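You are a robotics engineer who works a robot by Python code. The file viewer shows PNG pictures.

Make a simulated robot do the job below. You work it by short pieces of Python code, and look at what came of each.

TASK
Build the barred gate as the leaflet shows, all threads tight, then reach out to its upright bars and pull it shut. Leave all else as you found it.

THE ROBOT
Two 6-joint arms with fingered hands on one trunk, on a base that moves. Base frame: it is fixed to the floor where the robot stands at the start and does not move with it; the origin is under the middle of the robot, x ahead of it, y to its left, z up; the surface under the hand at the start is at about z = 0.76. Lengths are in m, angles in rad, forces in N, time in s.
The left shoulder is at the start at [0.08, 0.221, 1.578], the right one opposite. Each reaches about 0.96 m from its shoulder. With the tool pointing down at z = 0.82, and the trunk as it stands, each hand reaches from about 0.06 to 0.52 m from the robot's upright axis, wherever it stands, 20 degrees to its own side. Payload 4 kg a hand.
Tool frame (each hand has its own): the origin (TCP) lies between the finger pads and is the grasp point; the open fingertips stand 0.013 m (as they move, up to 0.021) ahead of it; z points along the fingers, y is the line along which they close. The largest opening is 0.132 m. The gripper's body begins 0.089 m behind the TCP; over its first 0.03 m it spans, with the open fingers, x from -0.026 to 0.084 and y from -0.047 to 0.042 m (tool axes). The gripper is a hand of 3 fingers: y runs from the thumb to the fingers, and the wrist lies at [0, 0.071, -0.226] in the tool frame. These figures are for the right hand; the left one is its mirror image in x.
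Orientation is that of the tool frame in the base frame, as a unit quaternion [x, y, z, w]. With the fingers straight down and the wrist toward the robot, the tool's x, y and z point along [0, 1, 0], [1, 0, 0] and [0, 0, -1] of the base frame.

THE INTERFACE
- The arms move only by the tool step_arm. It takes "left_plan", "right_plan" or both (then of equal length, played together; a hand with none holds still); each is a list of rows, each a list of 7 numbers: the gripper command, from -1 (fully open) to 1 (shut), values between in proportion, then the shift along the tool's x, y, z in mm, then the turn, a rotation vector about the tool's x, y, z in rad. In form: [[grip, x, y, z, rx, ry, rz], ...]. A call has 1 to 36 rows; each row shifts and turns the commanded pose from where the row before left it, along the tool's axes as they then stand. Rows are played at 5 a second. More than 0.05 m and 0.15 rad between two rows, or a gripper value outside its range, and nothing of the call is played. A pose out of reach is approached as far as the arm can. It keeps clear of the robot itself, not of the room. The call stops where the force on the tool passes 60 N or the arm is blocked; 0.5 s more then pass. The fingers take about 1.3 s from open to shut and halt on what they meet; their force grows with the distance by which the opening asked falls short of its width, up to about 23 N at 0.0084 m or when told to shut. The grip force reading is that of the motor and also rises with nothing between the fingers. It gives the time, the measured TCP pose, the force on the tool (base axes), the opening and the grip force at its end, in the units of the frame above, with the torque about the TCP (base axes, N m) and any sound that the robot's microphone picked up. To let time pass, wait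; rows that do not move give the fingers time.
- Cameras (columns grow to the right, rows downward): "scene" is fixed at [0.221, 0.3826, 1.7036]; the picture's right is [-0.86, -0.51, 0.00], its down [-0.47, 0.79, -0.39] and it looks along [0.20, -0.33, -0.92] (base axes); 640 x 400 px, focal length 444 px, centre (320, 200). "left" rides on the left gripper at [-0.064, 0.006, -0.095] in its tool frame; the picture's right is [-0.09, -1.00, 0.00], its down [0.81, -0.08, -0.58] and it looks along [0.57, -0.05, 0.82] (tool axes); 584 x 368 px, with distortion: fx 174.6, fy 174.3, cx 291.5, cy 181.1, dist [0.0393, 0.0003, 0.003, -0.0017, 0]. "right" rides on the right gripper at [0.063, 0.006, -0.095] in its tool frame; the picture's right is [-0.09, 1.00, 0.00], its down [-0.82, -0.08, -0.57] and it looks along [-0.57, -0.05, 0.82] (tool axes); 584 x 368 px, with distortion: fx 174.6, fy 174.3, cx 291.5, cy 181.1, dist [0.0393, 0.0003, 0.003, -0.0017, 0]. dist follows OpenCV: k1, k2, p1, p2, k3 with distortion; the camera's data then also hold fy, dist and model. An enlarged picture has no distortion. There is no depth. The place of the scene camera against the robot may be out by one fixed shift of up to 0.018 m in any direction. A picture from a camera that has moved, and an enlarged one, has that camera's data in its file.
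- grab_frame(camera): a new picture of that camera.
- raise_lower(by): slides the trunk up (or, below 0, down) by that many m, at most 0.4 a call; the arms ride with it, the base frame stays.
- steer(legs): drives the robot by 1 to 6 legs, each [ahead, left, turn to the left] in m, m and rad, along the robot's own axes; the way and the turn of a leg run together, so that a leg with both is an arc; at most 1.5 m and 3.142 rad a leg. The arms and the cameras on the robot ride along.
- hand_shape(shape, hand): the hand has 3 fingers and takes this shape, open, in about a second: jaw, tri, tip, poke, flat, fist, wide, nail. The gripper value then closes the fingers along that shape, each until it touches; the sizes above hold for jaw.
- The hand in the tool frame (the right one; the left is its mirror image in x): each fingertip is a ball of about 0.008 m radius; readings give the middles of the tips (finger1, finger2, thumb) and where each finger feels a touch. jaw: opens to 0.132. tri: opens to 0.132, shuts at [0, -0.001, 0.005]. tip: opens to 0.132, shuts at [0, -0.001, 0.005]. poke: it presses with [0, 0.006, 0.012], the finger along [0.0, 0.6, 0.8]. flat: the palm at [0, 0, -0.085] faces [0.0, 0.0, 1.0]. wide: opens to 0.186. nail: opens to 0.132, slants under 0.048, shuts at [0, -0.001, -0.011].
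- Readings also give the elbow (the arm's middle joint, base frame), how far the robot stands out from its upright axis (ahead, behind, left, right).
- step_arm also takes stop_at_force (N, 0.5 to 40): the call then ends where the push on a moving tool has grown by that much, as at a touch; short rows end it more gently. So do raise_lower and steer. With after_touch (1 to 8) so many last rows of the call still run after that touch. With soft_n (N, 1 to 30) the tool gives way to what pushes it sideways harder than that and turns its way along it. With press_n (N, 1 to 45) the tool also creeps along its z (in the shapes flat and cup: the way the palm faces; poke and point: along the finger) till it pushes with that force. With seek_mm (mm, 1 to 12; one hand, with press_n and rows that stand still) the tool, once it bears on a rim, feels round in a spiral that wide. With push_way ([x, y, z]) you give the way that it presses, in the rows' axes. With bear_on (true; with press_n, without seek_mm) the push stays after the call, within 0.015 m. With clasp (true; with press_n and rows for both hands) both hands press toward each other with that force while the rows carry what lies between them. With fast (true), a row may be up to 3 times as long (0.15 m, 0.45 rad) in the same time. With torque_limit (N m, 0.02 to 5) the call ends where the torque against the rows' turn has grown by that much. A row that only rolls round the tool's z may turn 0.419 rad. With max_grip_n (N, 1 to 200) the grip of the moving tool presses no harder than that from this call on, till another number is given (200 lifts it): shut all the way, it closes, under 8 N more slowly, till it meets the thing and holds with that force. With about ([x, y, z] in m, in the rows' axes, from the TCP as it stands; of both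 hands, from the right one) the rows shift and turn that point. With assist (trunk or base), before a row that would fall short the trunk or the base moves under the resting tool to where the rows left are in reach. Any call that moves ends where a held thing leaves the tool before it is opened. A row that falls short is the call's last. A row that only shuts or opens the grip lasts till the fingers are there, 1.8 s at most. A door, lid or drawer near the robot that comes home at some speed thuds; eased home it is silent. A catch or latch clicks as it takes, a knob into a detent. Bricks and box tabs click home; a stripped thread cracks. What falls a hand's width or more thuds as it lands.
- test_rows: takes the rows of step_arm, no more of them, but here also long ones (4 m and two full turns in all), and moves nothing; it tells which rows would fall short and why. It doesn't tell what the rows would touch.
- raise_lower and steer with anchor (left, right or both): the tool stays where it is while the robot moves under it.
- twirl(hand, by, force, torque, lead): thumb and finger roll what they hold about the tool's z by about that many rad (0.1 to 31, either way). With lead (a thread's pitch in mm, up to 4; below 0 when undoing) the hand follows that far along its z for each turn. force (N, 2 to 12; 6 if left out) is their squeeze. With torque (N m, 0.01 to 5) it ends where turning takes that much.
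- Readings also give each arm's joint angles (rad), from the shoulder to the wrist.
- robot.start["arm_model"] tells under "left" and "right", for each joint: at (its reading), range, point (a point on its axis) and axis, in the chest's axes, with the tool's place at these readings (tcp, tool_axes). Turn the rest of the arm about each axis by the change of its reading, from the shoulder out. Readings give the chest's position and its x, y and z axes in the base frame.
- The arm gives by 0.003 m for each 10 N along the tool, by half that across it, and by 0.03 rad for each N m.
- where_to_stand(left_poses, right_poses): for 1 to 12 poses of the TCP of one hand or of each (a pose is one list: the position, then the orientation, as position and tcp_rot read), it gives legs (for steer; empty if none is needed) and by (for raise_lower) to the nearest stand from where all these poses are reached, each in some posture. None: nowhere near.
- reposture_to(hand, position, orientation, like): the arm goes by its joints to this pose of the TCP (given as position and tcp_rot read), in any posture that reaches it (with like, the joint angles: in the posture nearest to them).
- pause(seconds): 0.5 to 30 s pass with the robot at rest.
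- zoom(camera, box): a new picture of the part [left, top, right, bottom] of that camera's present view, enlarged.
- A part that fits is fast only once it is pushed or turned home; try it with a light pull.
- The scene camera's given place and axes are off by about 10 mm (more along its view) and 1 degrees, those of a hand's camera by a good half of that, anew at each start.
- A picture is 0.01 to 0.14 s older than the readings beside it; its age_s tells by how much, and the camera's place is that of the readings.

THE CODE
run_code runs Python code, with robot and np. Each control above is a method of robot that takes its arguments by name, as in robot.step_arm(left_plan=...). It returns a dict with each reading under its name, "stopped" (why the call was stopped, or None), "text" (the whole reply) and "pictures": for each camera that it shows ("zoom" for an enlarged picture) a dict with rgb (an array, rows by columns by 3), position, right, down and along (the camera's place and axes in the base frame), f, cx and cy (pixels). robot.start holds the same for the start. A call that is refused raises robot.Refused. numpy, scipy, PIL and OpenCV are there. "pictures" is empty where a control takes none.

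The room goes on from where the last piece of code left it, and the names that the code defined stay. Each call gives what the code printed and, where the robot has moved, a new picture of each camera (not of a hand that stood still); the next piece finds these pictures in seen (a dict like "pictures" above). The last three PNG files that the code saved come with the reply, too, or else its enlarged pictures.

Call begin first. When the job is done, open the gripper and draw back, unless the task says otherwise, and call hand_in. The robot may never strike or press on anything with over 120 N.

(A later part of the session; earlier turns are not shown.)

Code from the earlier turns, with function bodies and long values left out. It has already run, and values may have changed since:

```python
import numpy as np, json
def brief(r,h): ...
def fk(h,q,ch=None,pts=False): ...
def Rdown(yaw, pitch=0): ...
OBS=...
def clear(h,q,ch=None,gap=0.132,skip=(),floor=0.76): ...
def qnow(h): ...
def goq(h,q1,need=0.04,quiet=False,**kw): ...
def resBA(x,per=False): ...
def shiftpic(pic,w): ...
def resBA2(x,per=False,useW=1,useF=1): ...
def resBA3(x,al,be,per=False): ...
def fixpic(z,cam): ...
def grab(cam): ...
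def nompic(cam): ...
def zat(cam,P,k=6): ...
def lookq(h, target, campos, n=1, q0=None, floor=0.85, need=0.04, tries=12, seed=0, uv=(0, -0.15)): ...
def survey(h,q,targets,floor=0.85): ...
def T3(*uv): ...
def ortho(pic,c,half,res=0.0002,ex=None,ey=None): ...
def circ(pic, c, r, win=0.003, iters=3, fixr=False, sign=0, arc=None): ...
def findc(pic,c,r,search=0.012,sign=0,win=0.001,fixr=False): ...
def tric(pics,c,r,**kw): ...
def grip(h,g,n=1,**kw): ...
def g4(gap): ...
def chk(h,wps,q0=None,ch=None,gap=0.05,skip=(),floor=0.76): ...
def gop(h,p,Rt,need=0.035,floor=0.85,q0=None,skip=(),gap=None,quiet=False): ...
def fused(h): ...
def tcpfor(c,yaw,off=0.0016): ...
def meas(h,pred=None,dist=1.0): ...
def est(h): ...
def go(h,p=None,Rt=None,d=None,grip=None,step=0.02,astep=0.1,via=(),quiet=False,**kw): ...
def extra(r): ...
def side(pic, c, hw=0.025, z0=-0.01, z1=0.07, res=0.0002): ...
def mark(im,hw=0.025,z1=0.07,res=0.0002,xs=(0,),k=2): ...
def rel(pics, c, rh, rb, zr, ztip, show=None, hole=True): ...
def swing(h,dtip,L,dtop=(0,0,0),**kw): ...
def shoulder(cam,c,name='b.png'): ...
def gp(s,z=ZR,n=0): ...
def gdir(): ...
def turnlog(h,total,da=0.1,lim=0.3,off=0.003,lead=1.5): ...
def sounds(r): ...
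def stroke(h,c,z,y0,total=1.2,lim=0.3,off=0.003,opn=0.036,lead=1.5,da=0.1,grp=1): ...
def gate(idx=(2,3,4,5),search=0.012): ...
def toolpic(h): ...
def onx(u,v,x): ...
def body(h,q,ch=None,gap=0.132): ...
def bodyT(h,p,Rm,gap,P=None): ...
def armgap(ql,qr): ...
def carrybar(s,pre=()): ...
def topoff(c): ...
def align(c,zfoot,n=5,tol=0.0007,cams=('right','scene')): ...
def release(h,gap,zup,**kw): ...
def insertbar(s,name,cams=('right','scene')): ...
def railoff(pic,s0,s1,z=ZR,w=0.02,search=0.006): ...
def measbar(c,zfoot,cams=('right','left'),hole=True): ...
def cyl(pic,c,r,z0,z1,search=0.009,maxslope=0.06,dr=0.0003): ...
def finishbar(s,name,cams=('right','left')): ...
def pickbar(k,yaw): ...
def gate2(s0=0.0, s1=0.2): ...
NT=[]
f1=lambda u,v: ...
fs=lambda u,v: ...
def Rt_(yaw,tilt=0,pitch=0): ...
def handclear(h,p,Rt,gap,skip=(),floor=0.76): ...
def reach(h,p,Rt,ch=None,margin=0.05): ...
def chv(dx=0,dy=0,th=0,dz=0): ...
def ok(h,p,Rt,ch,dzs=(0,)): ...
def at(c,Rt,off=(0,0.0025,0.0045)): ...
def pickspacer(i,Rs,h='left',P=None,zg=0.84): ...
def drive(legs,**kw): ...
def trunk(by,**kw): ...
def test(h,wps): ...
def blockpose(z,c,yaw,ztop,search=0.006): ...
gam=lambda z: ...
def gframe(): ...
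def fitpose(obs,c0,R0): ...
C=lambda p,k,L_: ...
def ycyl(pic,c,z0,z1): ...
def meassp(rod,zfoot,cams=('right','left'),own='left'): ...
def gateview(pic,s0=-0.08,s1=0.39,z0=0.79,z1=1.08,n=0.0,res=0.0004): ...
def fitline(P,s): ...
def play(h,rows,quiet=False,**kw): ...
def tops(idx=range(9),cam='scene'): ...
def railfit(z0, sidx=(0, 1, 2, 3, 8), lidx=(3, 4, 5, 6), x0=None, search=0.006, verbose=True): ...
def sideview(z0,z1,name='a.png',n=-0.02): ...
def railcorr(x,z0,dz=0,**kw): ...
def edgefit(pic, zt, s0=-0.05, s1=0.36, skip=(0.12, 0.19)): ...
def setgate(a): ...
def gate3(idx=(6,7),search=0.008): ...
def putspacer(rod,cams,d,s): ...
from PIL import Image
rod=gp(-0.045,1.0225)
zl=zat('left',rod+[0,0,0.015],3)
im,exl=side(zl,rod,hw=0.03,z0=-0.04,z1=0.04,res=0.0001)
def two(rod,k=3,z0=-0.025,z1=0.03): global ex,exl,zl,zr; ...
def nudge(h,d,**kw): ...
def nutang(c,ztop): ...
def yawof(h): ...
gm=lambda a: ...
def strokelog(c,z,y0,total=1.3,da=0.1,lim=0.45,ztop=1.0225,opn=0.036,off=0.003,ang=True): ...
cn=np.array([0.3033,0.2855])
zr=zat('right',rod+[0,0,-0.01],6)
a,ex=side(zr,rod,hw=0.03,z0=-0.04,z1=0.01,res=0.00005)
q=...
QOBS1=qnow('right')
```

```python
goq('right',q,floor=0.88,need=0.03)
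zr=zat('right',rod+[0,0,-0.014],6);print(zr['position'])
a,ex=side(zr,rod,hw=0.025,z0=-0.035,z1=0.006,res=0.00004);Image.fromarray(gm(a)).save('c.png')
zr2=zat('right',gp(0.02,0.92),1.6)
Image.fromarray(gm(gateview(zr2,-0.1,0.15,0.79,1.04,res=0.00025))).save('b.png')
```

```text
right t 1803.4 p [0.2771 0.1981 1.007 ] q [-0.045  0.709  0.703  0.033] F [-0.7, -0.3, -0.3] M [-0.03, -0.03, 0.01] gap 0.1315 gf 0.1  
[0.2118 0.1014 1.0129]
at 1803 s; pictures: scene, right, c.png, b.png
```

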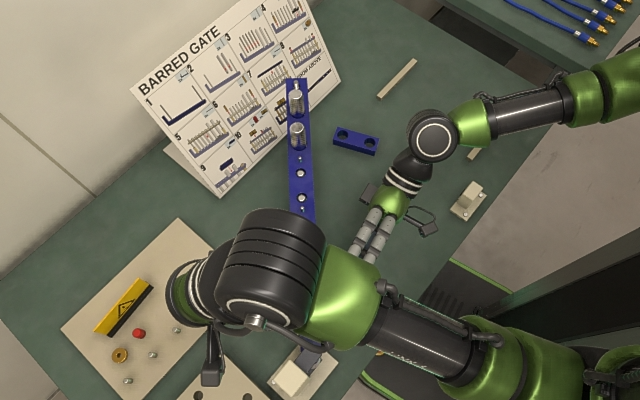

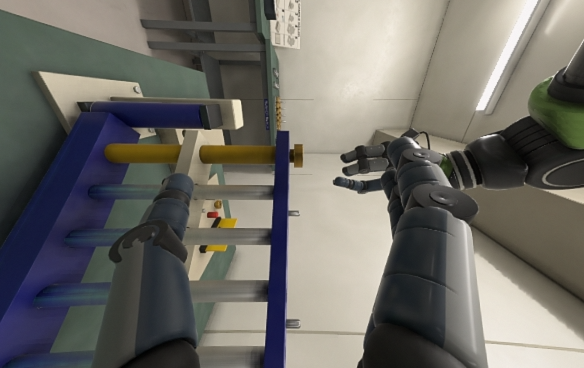

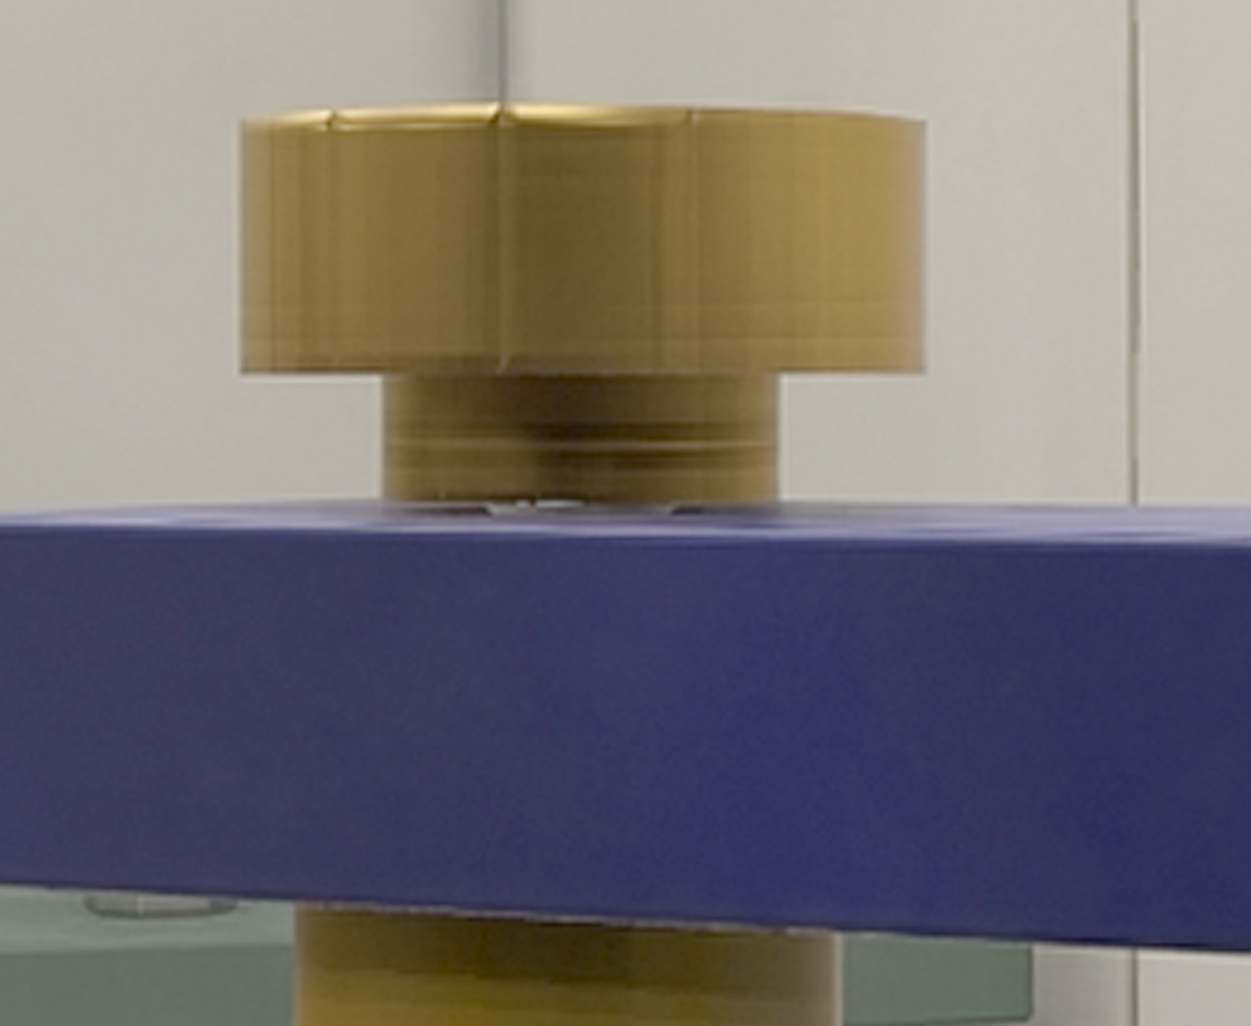

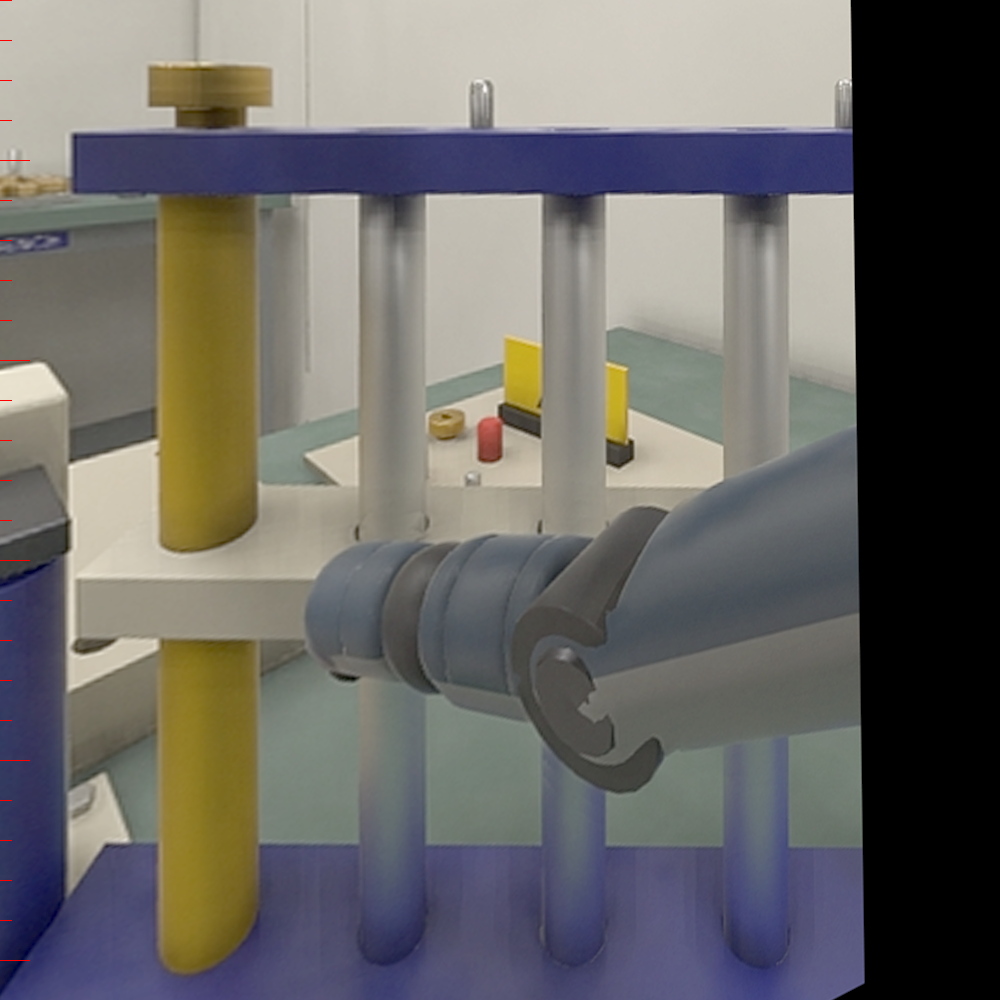

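```python
goq('right',QOBS1,floor=0.88,need=0.03,quiet=True)
cn=np.array([0.3037,0.2848])
go('left',tcpfor((cn[0],cn[1],1.045),-115,0.003),Rdown(-115),via=[(tcpfor((cn[0],cn[1],1.08),-135,0.003),Rdown(-135))],quiet=True)
print(nutang(cn,1.0235))
r=strokelog(cn,1.025,-115,total=0.6,da=0.06,lim=0.6,ztop=1.0235,opn=0.04)
grip('left',g4(0.042),2)
go('left',tcpfor((cn[0],cn[1],1.045),-150,0.003),Rdown(-150),quiet=True)
print(nutang(cn,1.0235));gate3()
```

```text
(23.5, 0.77, array([0.3046, 0.2847, 1.0235]))
(-118.0, 0.26, 23.9) (-121.0, 0.37, 23.9) (-124.0, 0.31, 23.8) (-128.0, 0.1, 23.9) (-132.0, 0.14, 24.0) (-135.0, 0.22, 23.8) (-138.0, 0.24, 23.9) (-142.0, 0.28, 23.9) (-145.0, 0.33, 23.8) (-149.0, 0.34, 23.7)
F [2.7, -9.5, -0.4] gap 0.019 
(23.8, 0.7, array([0.3036, 0.2853, 1.0235]))
gate -55.07 [-0.37 -0.38]
at 1823 s; pictures: scene, right, left, 1874_zoom.png, 1875_zoom.png, 1876_zoom.png
```

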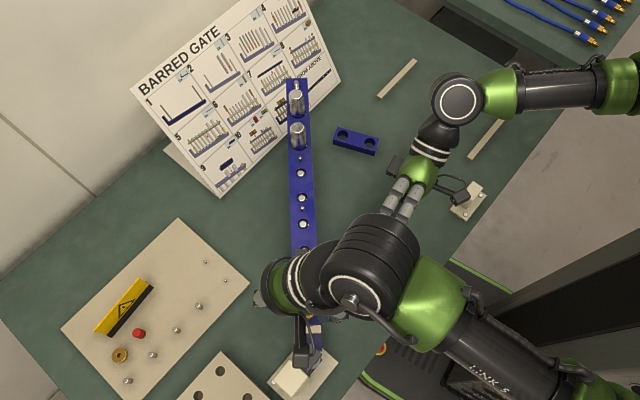

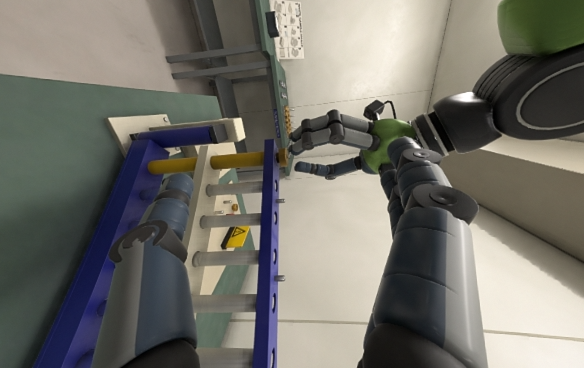

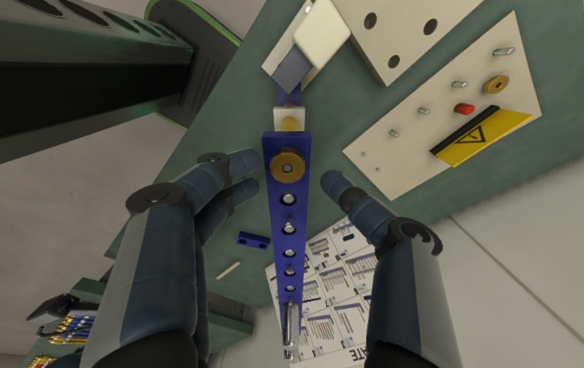

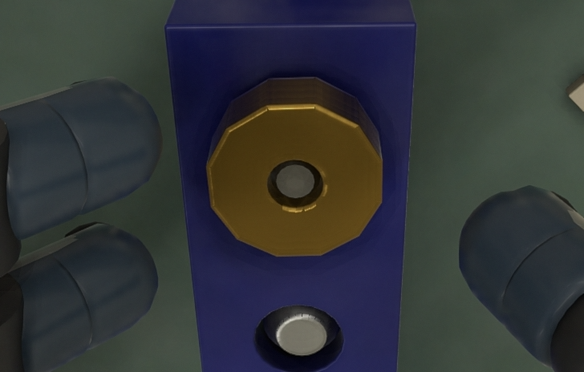

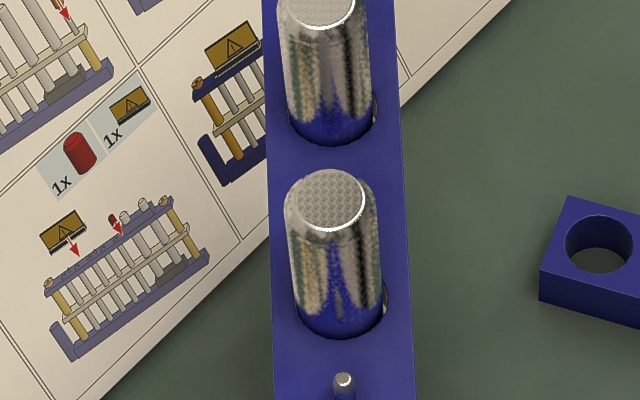

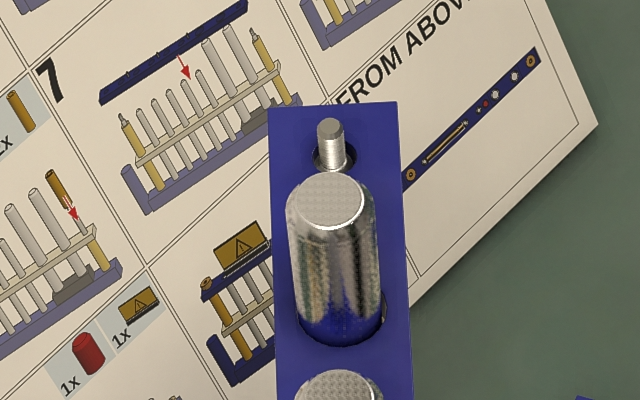

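```python
go('left',[0.45,0.36,1.10],Rdown(-135),via=[(tcpfor((cn[0],cn[1],1.08),-150,0.003),None)],step=0.03,quiet=True)
rodf=gp(0.355,1.0225);print(rodf)
for yw in (-90,-110,-135,-160,-180,-200):
    chk('left',[(tcpfor((rodf[0],rodf[1],1.025),yw,0.003),Rdown(yw))],gap=0.036,skip=('farrod','farsp','top0','top1'))
ql=[reach('left',tcpfor((rodf[0],rodf[1],1.03),y,0.003),Rdown(y))[0] for y in(-105,-140,-180)]
for cp in [(0.34,-0.17,1.05),(0.36,-0.22,1.05),(0.42,-0.26,1.05)]:
    q=lookq('right',rodf+[0,0,0.0],np.array(cp),floor=0.9,need=0.03)
    print(cp,None if q is None else (np.round(q,2),np.round(fk('right',q)[0],3),clear('right',q),[round(float(armgap(a,q)),3) for a in ql]))
```

```text
[ 0.5332 -0.0423  1.0225]
[ 0.533 -0.039  1.025] [-0.68  0.62  0.92 -0.57 -1.96 -1.01] err 0.0071 elbow [0.27 0.1  1.29] (0.0125, 'H0')
[ 0.534 -0.039  1.025] [-0.71  0.53  1.09 -0.67 -1.83 -1.33] err 0.0 elbow [0.25 0.12 1.27] (0.0231, 'H0')
[ 0.535 -0.04   1.025] [-0.71  0.44  1.24 -0.69 -1.6  -1.7 ] err 0.0 elbow [0.22 0.13 1.25] (0.0325, 'H0')
[ 0.536 -0.041  1.025] [-0.7   0.35  1.37 -0.6  -1.36 -2.08] err 0.0 elbow [0.21 0.15 1.24] (0.0213, 'H0')
[ 0.536 -0.042  1.025] [-0.67  0.3   1.44 -0.44 -1.19 -2.43] err 0.0 elbow [0.19 0.17 1.23] (0.011, 'H0')
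[ 0.536 -0.043  1.025] [-0.62  0.27  1.48 -0.19 -1.08 -2.84] err 0.0 elbow [0.19 0.18 1.23] (-0.0028, 'H0')
(0.34, -0.17, 1.05) (array([ 0.35, -0.36,  0.  ,  1.93,  0.54, -1.15, -1.77]), array([ 0.442, -0.117,  1.043]), (0.0961, 'top0'), [0.04, 0.028, 0.03])
(0.36, -0.22, 1.05) (array([ 0.44, -0.28,  0.  ,  1.9 ,  0.6 , -1.19, -2.17]), array([ 0.447, -0.145,  1.047]), (0.1109, 'top0'), [0.064, 0.041, 0.048])
(0.42, -0.26, 1.05) (array([ 0.45, -0.14,  0.  ,  1.79,  0.75, -1.16, -2.66]), array([ 0.479, -0.161,  1.049]), (0.1123, 'top0'), [0.059, 0.044, 0.057])
at 1825 s; pictures: scene, left
```

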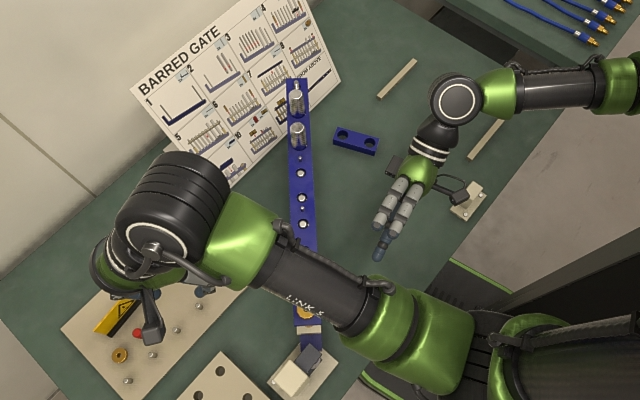

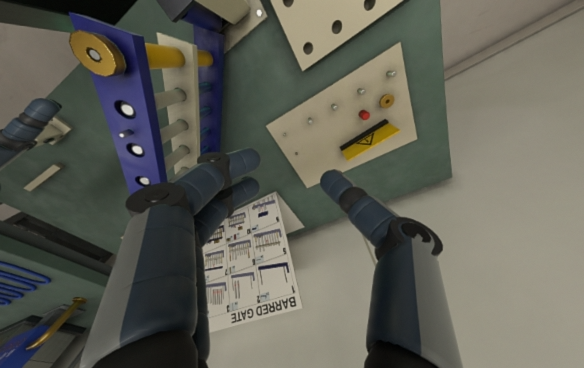

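```python
goq('right',q,floor=0.9,need=0.03);QOBS2=q.copy()
print(clear('right',q,chv(0,0.04,0,-0.08)))
trunk(-0.08)
c=np.array([NT[1][0],NT[1][1],0.7835])
for yw in(-120,-135,-150):
    chk('left',[(tcpfor((c[0],c[1],z),yw,0.003),Rdown(yw)) for z in (0.83,0.783)],gap=0.042,floor=0.6)
```

```text
right t 1829.3 p [ 0.4781 -0.1624  1.0456] q [-0.359  0.786  0.398  0.308] F [-0.2, 0.2, 0.7] M [0.02, -0.03, 0.02] gap 0.1315 gf 0.0  
(0.0862, 'leaf4')
trunk [-0.748, 0.092] [0.0016, 0.0393, 1.4952]  []
[0.591 0.517 0.83 ] [ 0.39  0.44  0.89 -0.56 -0.83 -2.21] err 0.0 elbow [0.26 0.33 1.17] (0.0383, 'sign2')
[0.591 0.517 0.783] [ 0.39  0.55  0.55 -0.71 -0.64 -2.  ] err 0.0 elbow [0.29 0.35 1.2 ] (0.0375, 'sign0')
[0.591 0.517 0.83 ] [ 0.42  0.41  0.95 -0.35 -0.72 -2.59] err 0.0 elbow [0.24 0.33 1.17] (0.0325, 'sign2')
[0.591 0.517 0.783] [ 0.42  0.5   0.64 -0.47 -0.53 -2.44] err 0.0 elbow [0.27 0.35 1.19] (0.0312, 'sign1')
[0.592 0.516 0.83 ] [ 0.43  0.39  0.96 -0.14 -0.66 -2.95] err 0.0105 elbow [0.24 0.33 1.16] (0.0209, 'sign2')
[0.592 0.516 0.783] [ 0.45  0.48  0.67 -0.1  -0.46 -3.  ] err 0.0 elbow [0.26 0.35 1.18] (0.02, 'sign2')
at 1831 s; pictures: scene, right, left
```

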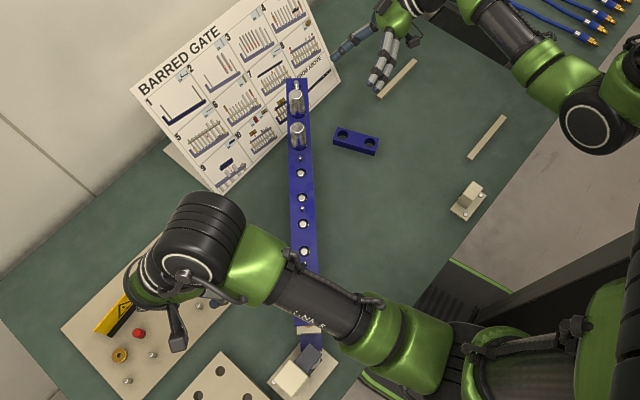

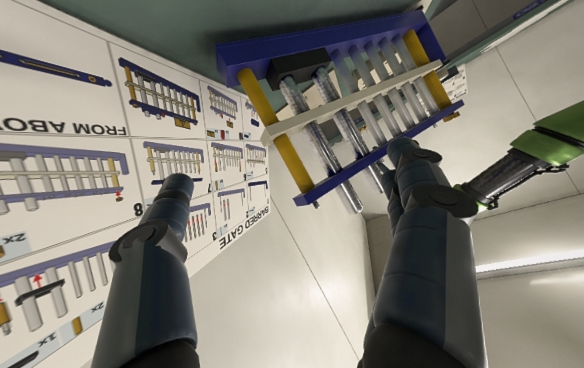

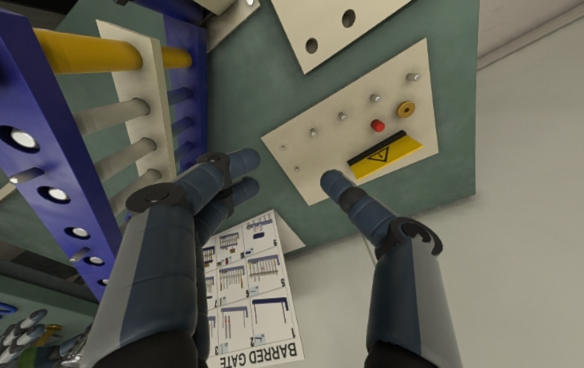

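```python
OBS['cap']=((0.5845,0.4648,0.768),(0.5845,0.4648,0.786),0.009)
OBS['nearnut']=(gp(-0.045,1.010),gp(-0.045,1.012),0.016)
go('left',tcpfor((c[0],c[1],0.835),-135,0.003),Rdown(-135),via=[(tcpfor((c[0]-0.03,c[1]-0.02,0.95),-135,0.003),Rdown(-135))],step=0.03)
print(nutang(NT[1],0.783))
z=zat('left',NT[1],3)
Image.fromarray(ortho(z,np.array([NT[1][0],NT[1][1]-0.015,0.783]),0.05,0.0001)).save('b.png')
for yw in(-120,-130,-140,-148):
    chk('left',[(tcpfor((c[0],c[1],0.783),yw,0.003),Rdown(yw))],gap=0.038,floor=0.6)
```

```text
left t 1834.2 p [0.5912 0.517  0.8347] err mm [-0.2  0.3 -0.3] rot mrad [-4. -5. -2.] F [0.4, -0.2, 0.2] M [-0.01, 0.04, 0.0] gap 0.0421 gf 0.1 
(11.3, 0.72, array([0.5878, 0.5143, 0.783 ]))
[0.591 0.517 0.783] [ 0.39  0.55  0.55 -0.71 -0.64 -2.  ] err 0.0 elbow [0.29 0.35 1.2 ] (-0.0017, 'cap')
[0.591 0.517 0.783] [ 0.4   0.51  0.62 -0.57 -0.56 -2.28] err 0.0 elbow [0.28 0.35 1.19] (0.0017, 'cap')
[0.592 0.516 0.783] [ 0.43  0.49  0.66 -0.36 -0.5  -2.61] err 0.0 elbow [0.27 0.35 1.18] (0.0058, 'cap')
[0.592 0.516 0.783] [ 0.44  0.48  0.67 -0.16 -0.47 -2.92] err 0.0 elbow [0.26 0.35 1.18] (0.0098, 'cap')
at 1834 s; pictures: scene, left, b.png
```

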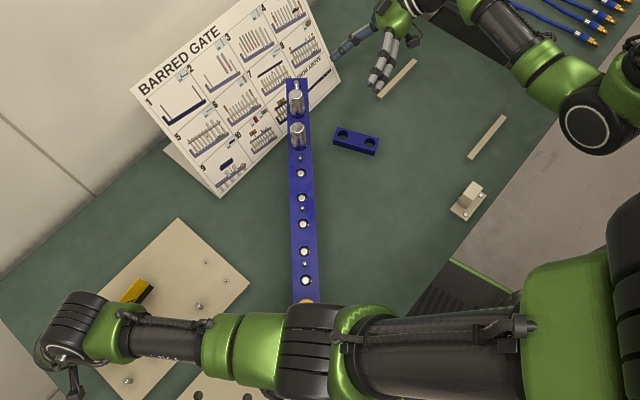

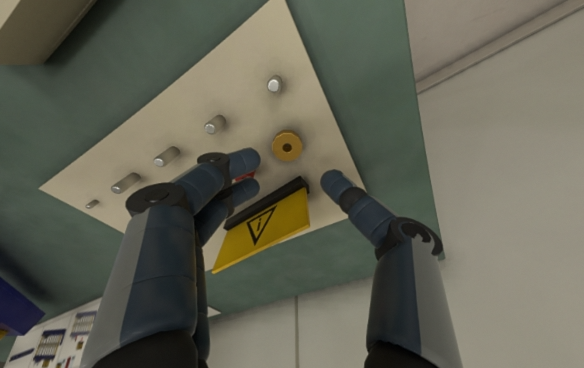

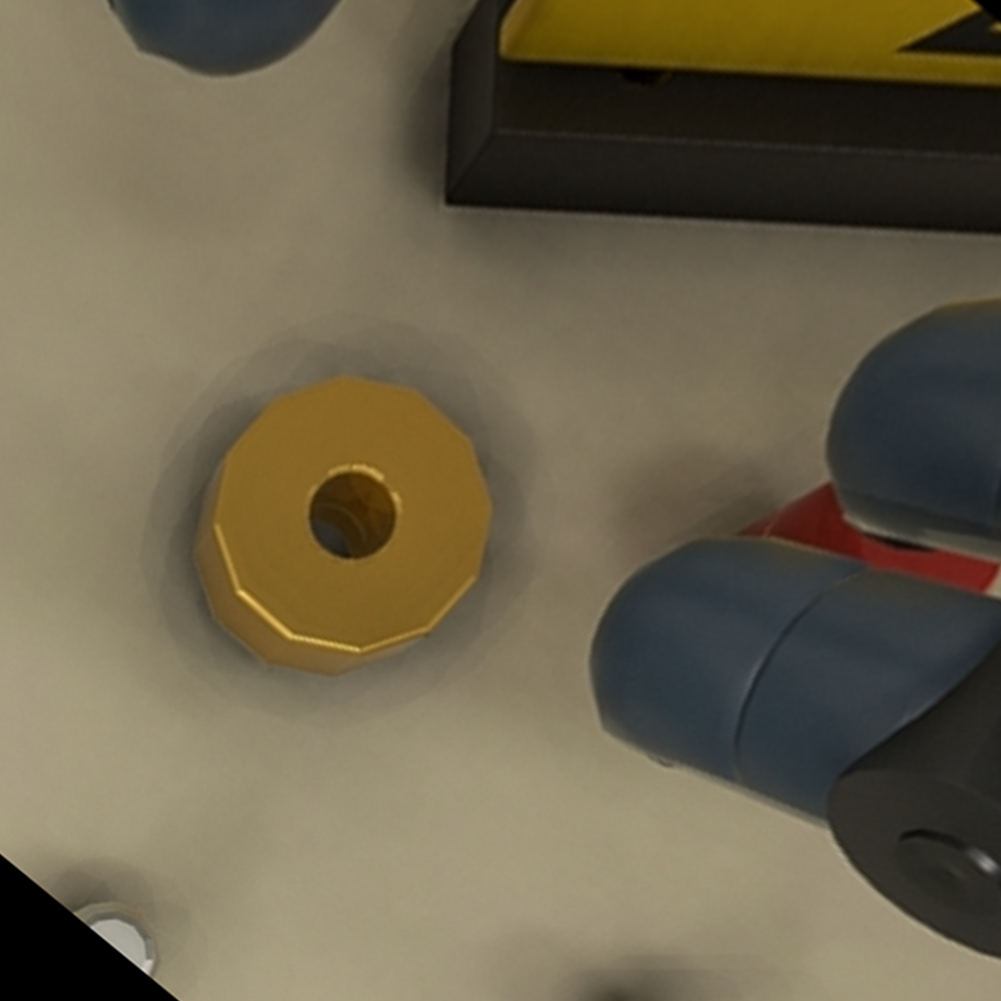

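```python
c=np.array([0.588,0.5143,0.7842]);yaw=-141
grip('left',g4(0.038))
go('left',tcpfor((c[0],c[1],0.812),yaw,0.003),Rdown(yaw))
r=go('left',tcpfor((c[0],c[1],0.795),yaw,0.003),Rdown(yaw),stop_at_force=2.5)
print(nutang(c,0.783)[2]-est('left')[0], Rdown(yaw).apply([0,0.003,0]))
if not r.get('stopped'):
    r=go('left',tcpfor(c,yaw,0.003),Rdown(yaw),stop_at_force=2.5)
if not r.get('stopped'):
    r=grip('left',1,2,max_grip_n=12);brief(r,'left');print(r['left_fingertips'],r.get('left_touch'))
    go('left',d=[0,0,0.012],step=0.004,stop_at_force=8)
    go('left',d=[0,0,0.05],step=0.01)
p,Rt=est('left');cN=p+Rt.apply([0,0.003,0.001])
z=zat('left',cN,4)
Image.fromarray(z['rgb']).resize((1168,736)).save('a.png')
f=findc(z,cN,0.0044,search=0.004);print(f, Rt.inv().apply(f[0]-p))
```

```text
left t 1835.8 p [0.5907 0.5164 0.8122] err mm [0.4 0.3 0.2] rot mrad [0. 2. 4.] F [-0.4, -0.1, 1.2] M [0.01, 0.03, -0.01] gap 0.0396 gf 0.0 
left t 1837.0 p [0.5902 0.516  0.7951] err mm [-0.1 -0.2  0.1] rot mrad [-0.  2. -1.] F [0.6, -0.6, 0.5] M [0.01, 0.0, -0.01] gap 0.0396 gf 0.1 
[-0.0023 -0.0018 -0.0121] [-0.0023 -0.0019  0.    ]
left t 1838.2 p [0.5904 0.5159 0.7844] err mm [ 0.  -0.3  0.2] rot mrad [ 1. -1. -1.] F [-0.4, 0.1, -0.1] M [0.02, 0.01, -0.01] gap 0.0396 gf 0.0 
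left t 1840.6 p [0.5908 0.5154 0.7847] q [ 0.902 -0.432  0.    -0.003] F [-0.7, -0.6, 0.0] M [0.0, -0.01, -0.04] gap 0.021 gf 12.1  
[[-0.0125, 0.0181, 0.0045], [0.011, 0.0149, 0.0039], [-0.0002, -0.0181, 0.0026]] [[-0.0091, 0.0132, 0.0054], [0.0083, 0.0096, 0.0046], [-0.0009, -0.0119, 0.0036]]
left t 1841.7 p [0.5902 0.5156 0.7961] err mm [-0.2 -0.3 -0.3] rot mrad [ 1. -1. -1.] F [0.0, 0.2, -0.4] M [0.01, 0.02, -0.03] gap 0.021 gf 11.6 
left t 1843.1 p [0.5901 0.515  0.8461] err mm [-0.1 -0.6 -0. ] rot mrad [ 1. -1. -1.] F [-1.2, -0.4, -0.7] M [-0.01, 0.03, 0.03] gap 0.021 gf 11.8 
(array([0.5886, 0.5128, 0.845 ]), np.float64(0.00438022264682187), 3.7291889208185057e-05, 1.0) [0.0008 0.0025 0.001 ]
at 1843 s; pictures: scene, left, a.png
```

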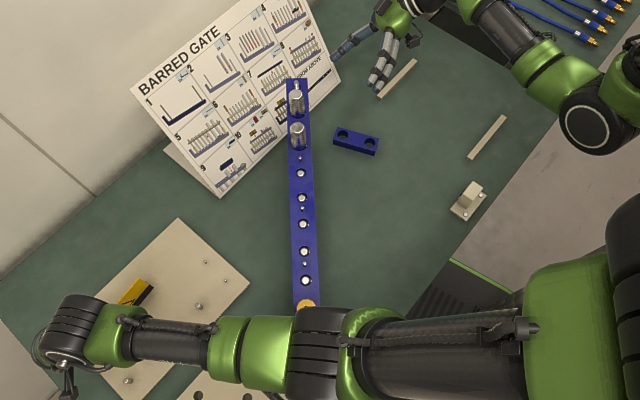

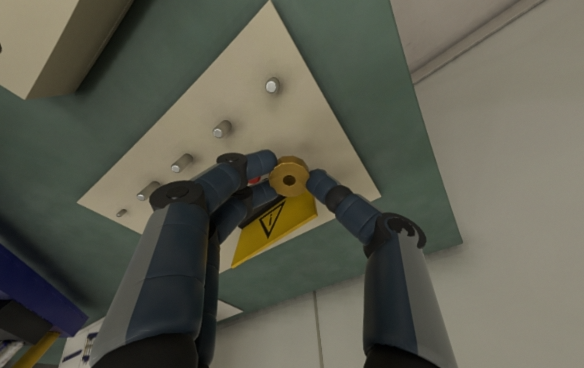

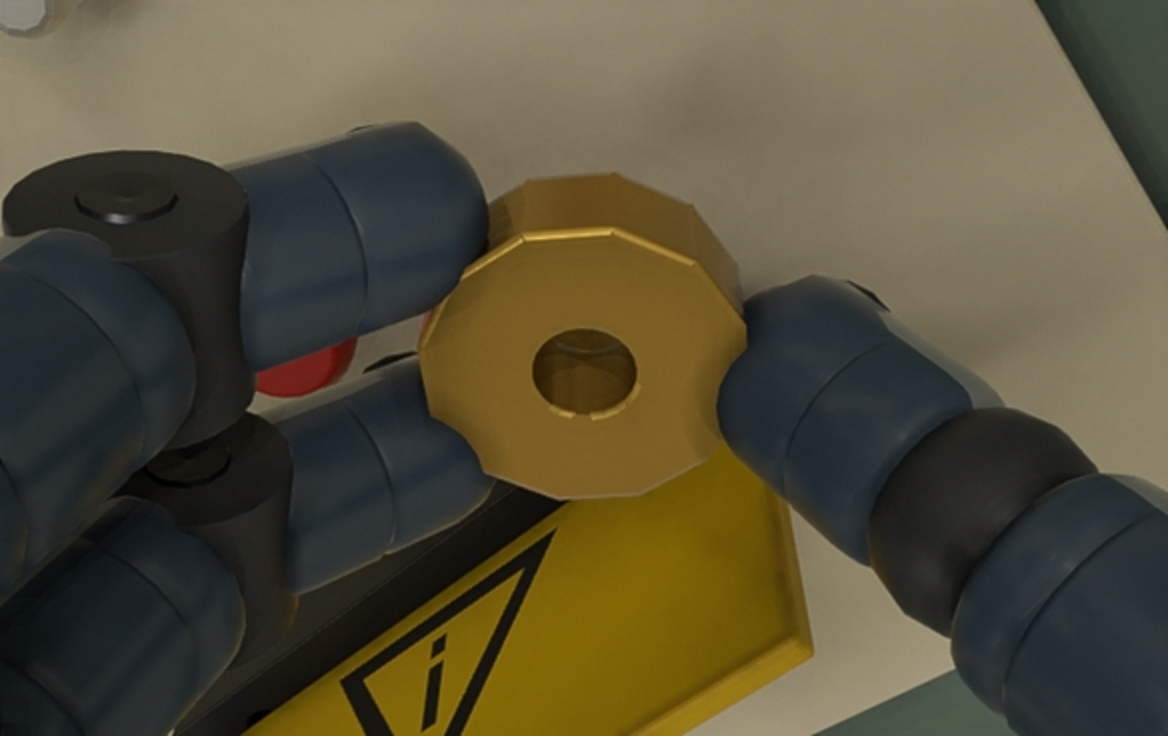

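```python
go('left',[0.52,0.36,1.03],Rdown(-145),via=[([0.57,0.49,0.94],Rdown(-140))],step=0.03,quiet=True)
trunk(0.08)
gate3();rodf=gp(0.355,1.0225);print(rodf)
OFFN=np.array([0.0003,0.0028,0.001]);yaw=-160
go('left',at(rodf+[0,0,0.09],Rdown(yaw),OFFN),Rdown(yaw),via=[([0.55,0.1,1.115],Rdown(-155))],step=0.03)
go('left',at(rodf+[0,0,0.030],Rdown(yaw),OFFN),Rdown(yaw),stop_at_force=4)
two(rodf,z0=-0.025,z1=0.04)
Image.fromarray(zl['rgb']).resize((1168,736)).save('a.png');print(ex,exl)
```

```text
trunk [-0.828, 0.012] [0.0014, 0.0389, 1.574]  []
gate -55.08 [-0.   -0.01]
[ 0.5332 -0.0423  1.0225]
left t 1851.6 p [ 0.5366 -0.0413  1.1148] err mm [ 1.  -0.2  1.3] rot mrad [-5. -8.  4.] F [0.6, -0.1, 0.4] M [0.01, -0.02, 0.04] gap 0.021 gf 12.4 
left t 1854.5 p [ 0.5355 -0.0405  1.0536] err mm [-0.2  0.5  0.1] rot mrad [ 2. -1.  2.] F [0.3, -0.6, -0.4] M [0.0, 0.03, 0.0] gap 0.0208 gf 11.9 
[ 0.8758 -0.4826  0.    ] [-0.9122 -0.4099  0.    ]
at 1855 s; pictures: scene, right, left, c.png, a.png
```

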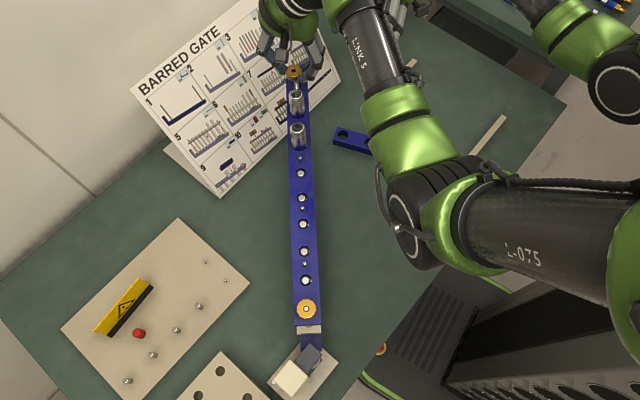

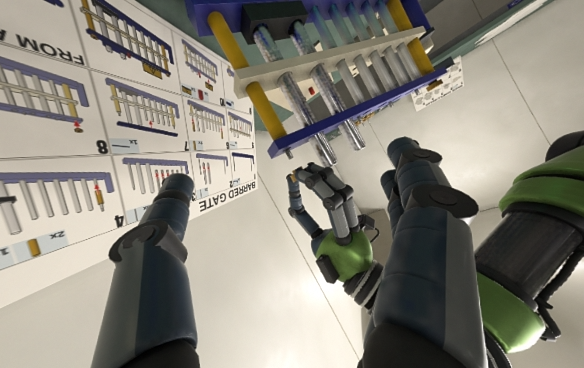

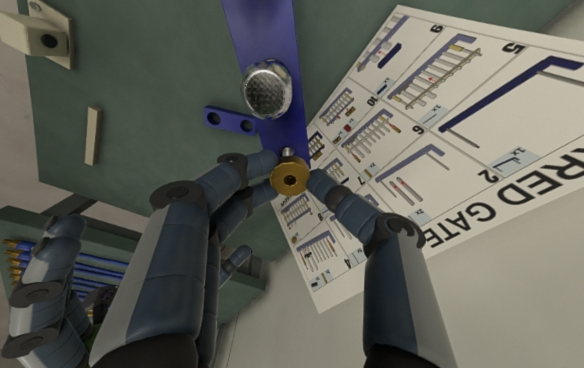

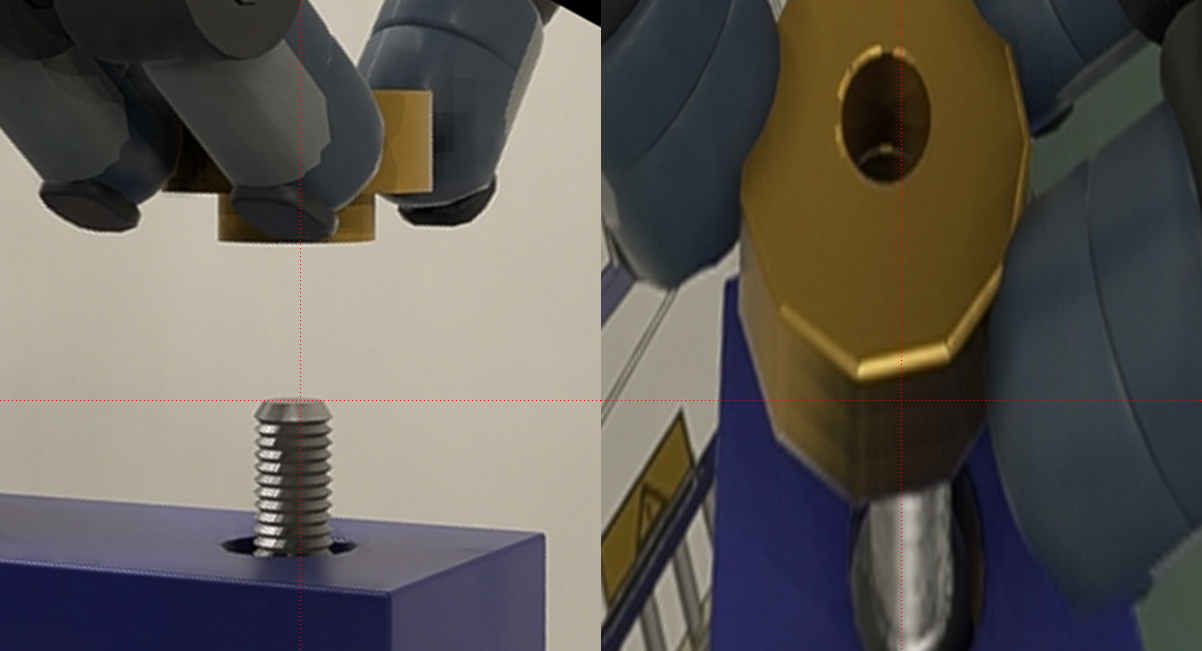

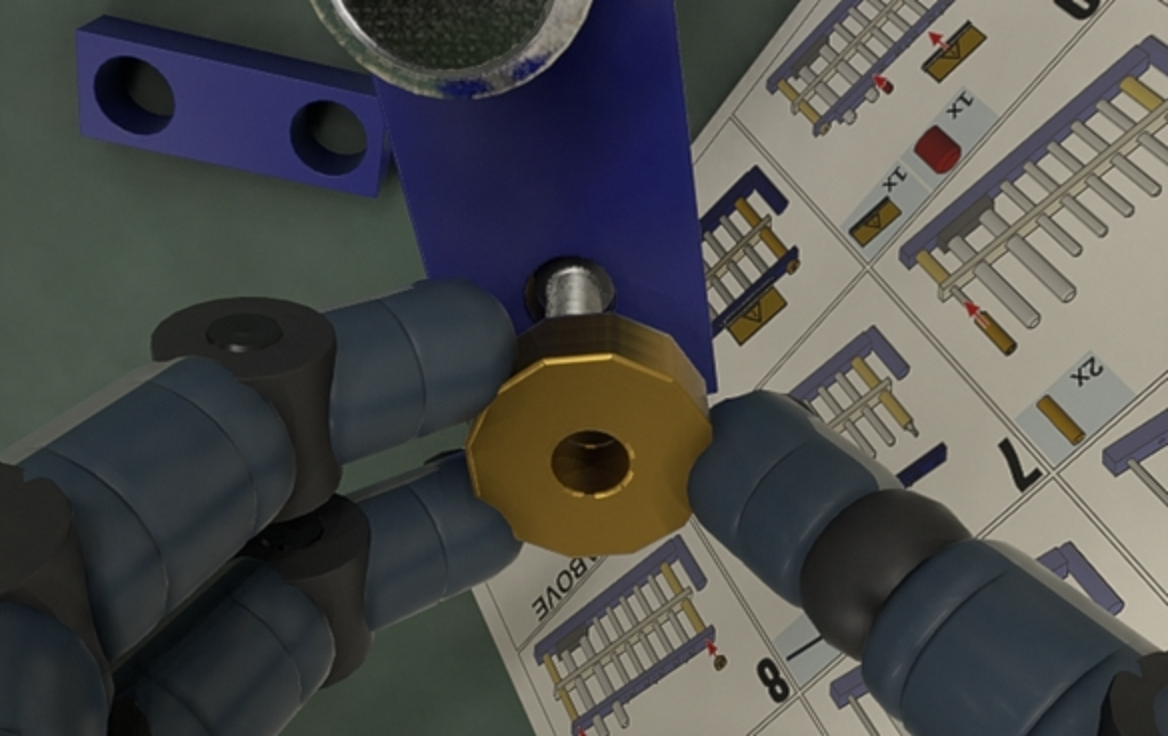

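```python
d=np.linalg.solve(np.array([exl[:2],ex[:2]]),[0.0025,-0.00025]);print(d)
nudge('left',[d[0],d[1],-0.013])
two(rodf)
```

```text
[-0.0016 -0.0025]
p [ 0.534  -0.0428  1.0404] F [-0.3, 0.2, -0.3] M [0.01, 0.02, 0.02] gap 0.0208  []
at 1856 s; pictures: scene, left, c.png
```

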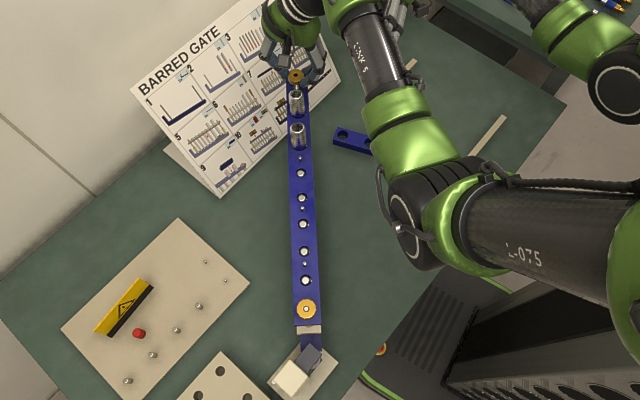

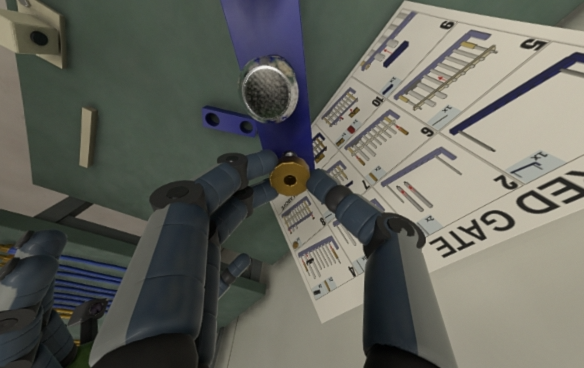

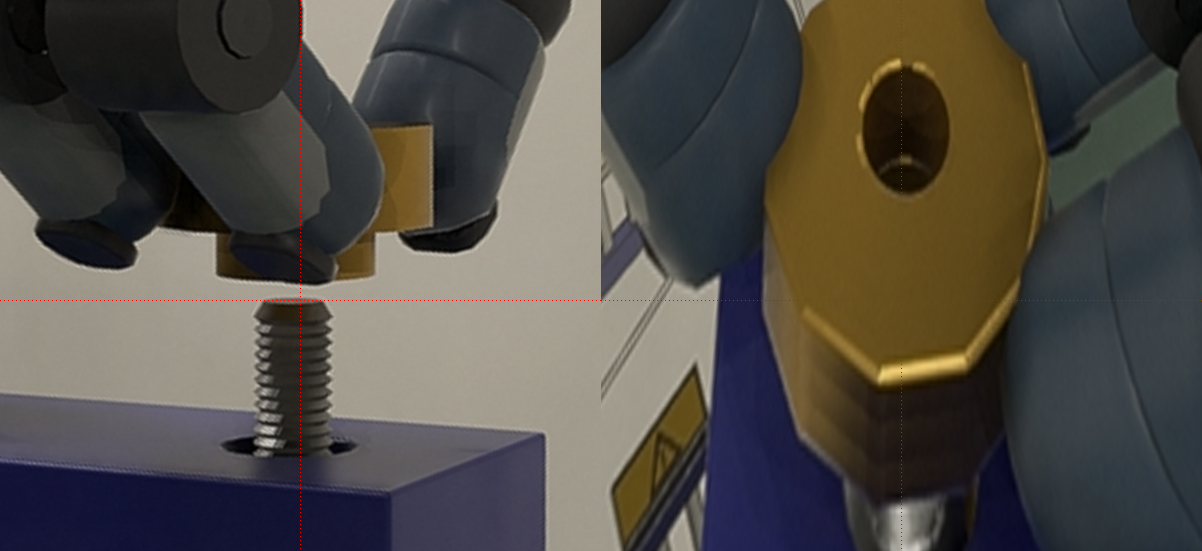

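```python
nudge('left',[-0.0002,0,-0.014],mm=0.7,stop_at_force=2.5)
two(rodf);print(est('left')[0]+est('left')[1].apply([0,0.003,0]),nutang(rodf,1.0285))
```

```text
p [ 0.5334 -0.0434  1.0289] F [-0.7, 0.3, -0.3] M [0.02, 0.02, 0.02] gap 0.0204 stopped in row 17 (left hand): the force on the tool changed by as much as was asked; the commanded pose now lies on the row's line, as far along as the tool got []
[ 0.5305 -0.0444  1.0289] (28.6, 0.63, array([ 0.5321, -0.0434,  1.0285]))
at 1860 s; pictures: scene, left, c.png
```

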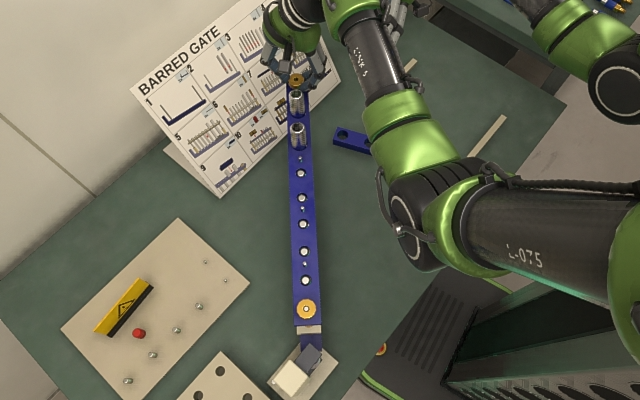

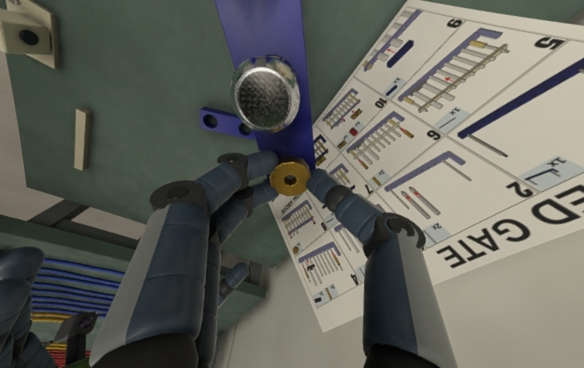

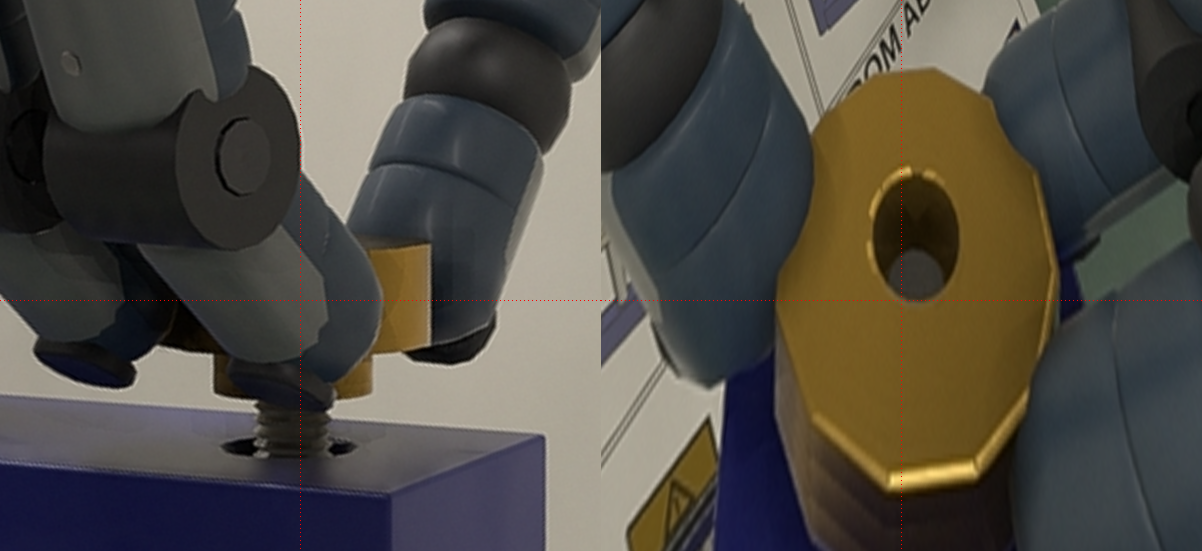

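```python
cf=np.array([0.5315,-0.0438]);zt=1.0300
grip('left',g4(0.036),max_grip_n=200)
for i in range(6):
    r=stroke('left',cf,zt,-106,total=1.1,lim=0.22,off=0.003,opn=0.036,lead=1.25);zt-=0.00022
    print('   ',nutang(cf,zt-0.002))
    if r.get('stopped'):break
two(rodf)
```

```text
turned 63.3 F [-2.9, 5.5, -0.6] M [0.02, 0.05, 0.01] gap 0.022  []
    (26.8, 0.73, array([ 0.532 , -0.0451,  1.0278]))
turned 62.9 F [-2.6, 0.9, 0.7] M [0.0, 0.02, 0.04] gap 0.02  []
    (2.8, 0.75, array([ 0.5314, -0.0444,  1.0276]))
turned 63.1 F [-2.2, 3.1, -0.5] M [0.0, 0.06, 0.05] gap 0.02  []
    (1.8, 0.73, array([ 0.5305, -0.044 ,  1.0273]))
turned 63.0 F [-2.2, -0.3, -0.4] M [0.02, 0.05, 0.0] gap 0.0196  []
    (1.5, 0.72, array([ 0.5327, -0.0444,  1.0271]))
turned 62.6 F [0.3, 0.9, -0.1] M [-0.01, 0.01, -0.02] gap 0.0219  []
    (5.0, 0.71, array([ 0.5317, -0.0438,  1.0269]))
turned 63.3 F [-3.0, 1.8, 0.3] M [0.0, 0.1, 0.03] gap 0.0205  []
    (3.4, 0.71, array([ 0.5312, -0.0441,  1.0267]))
at 1913 s; pictures: scene, left, c.png
```

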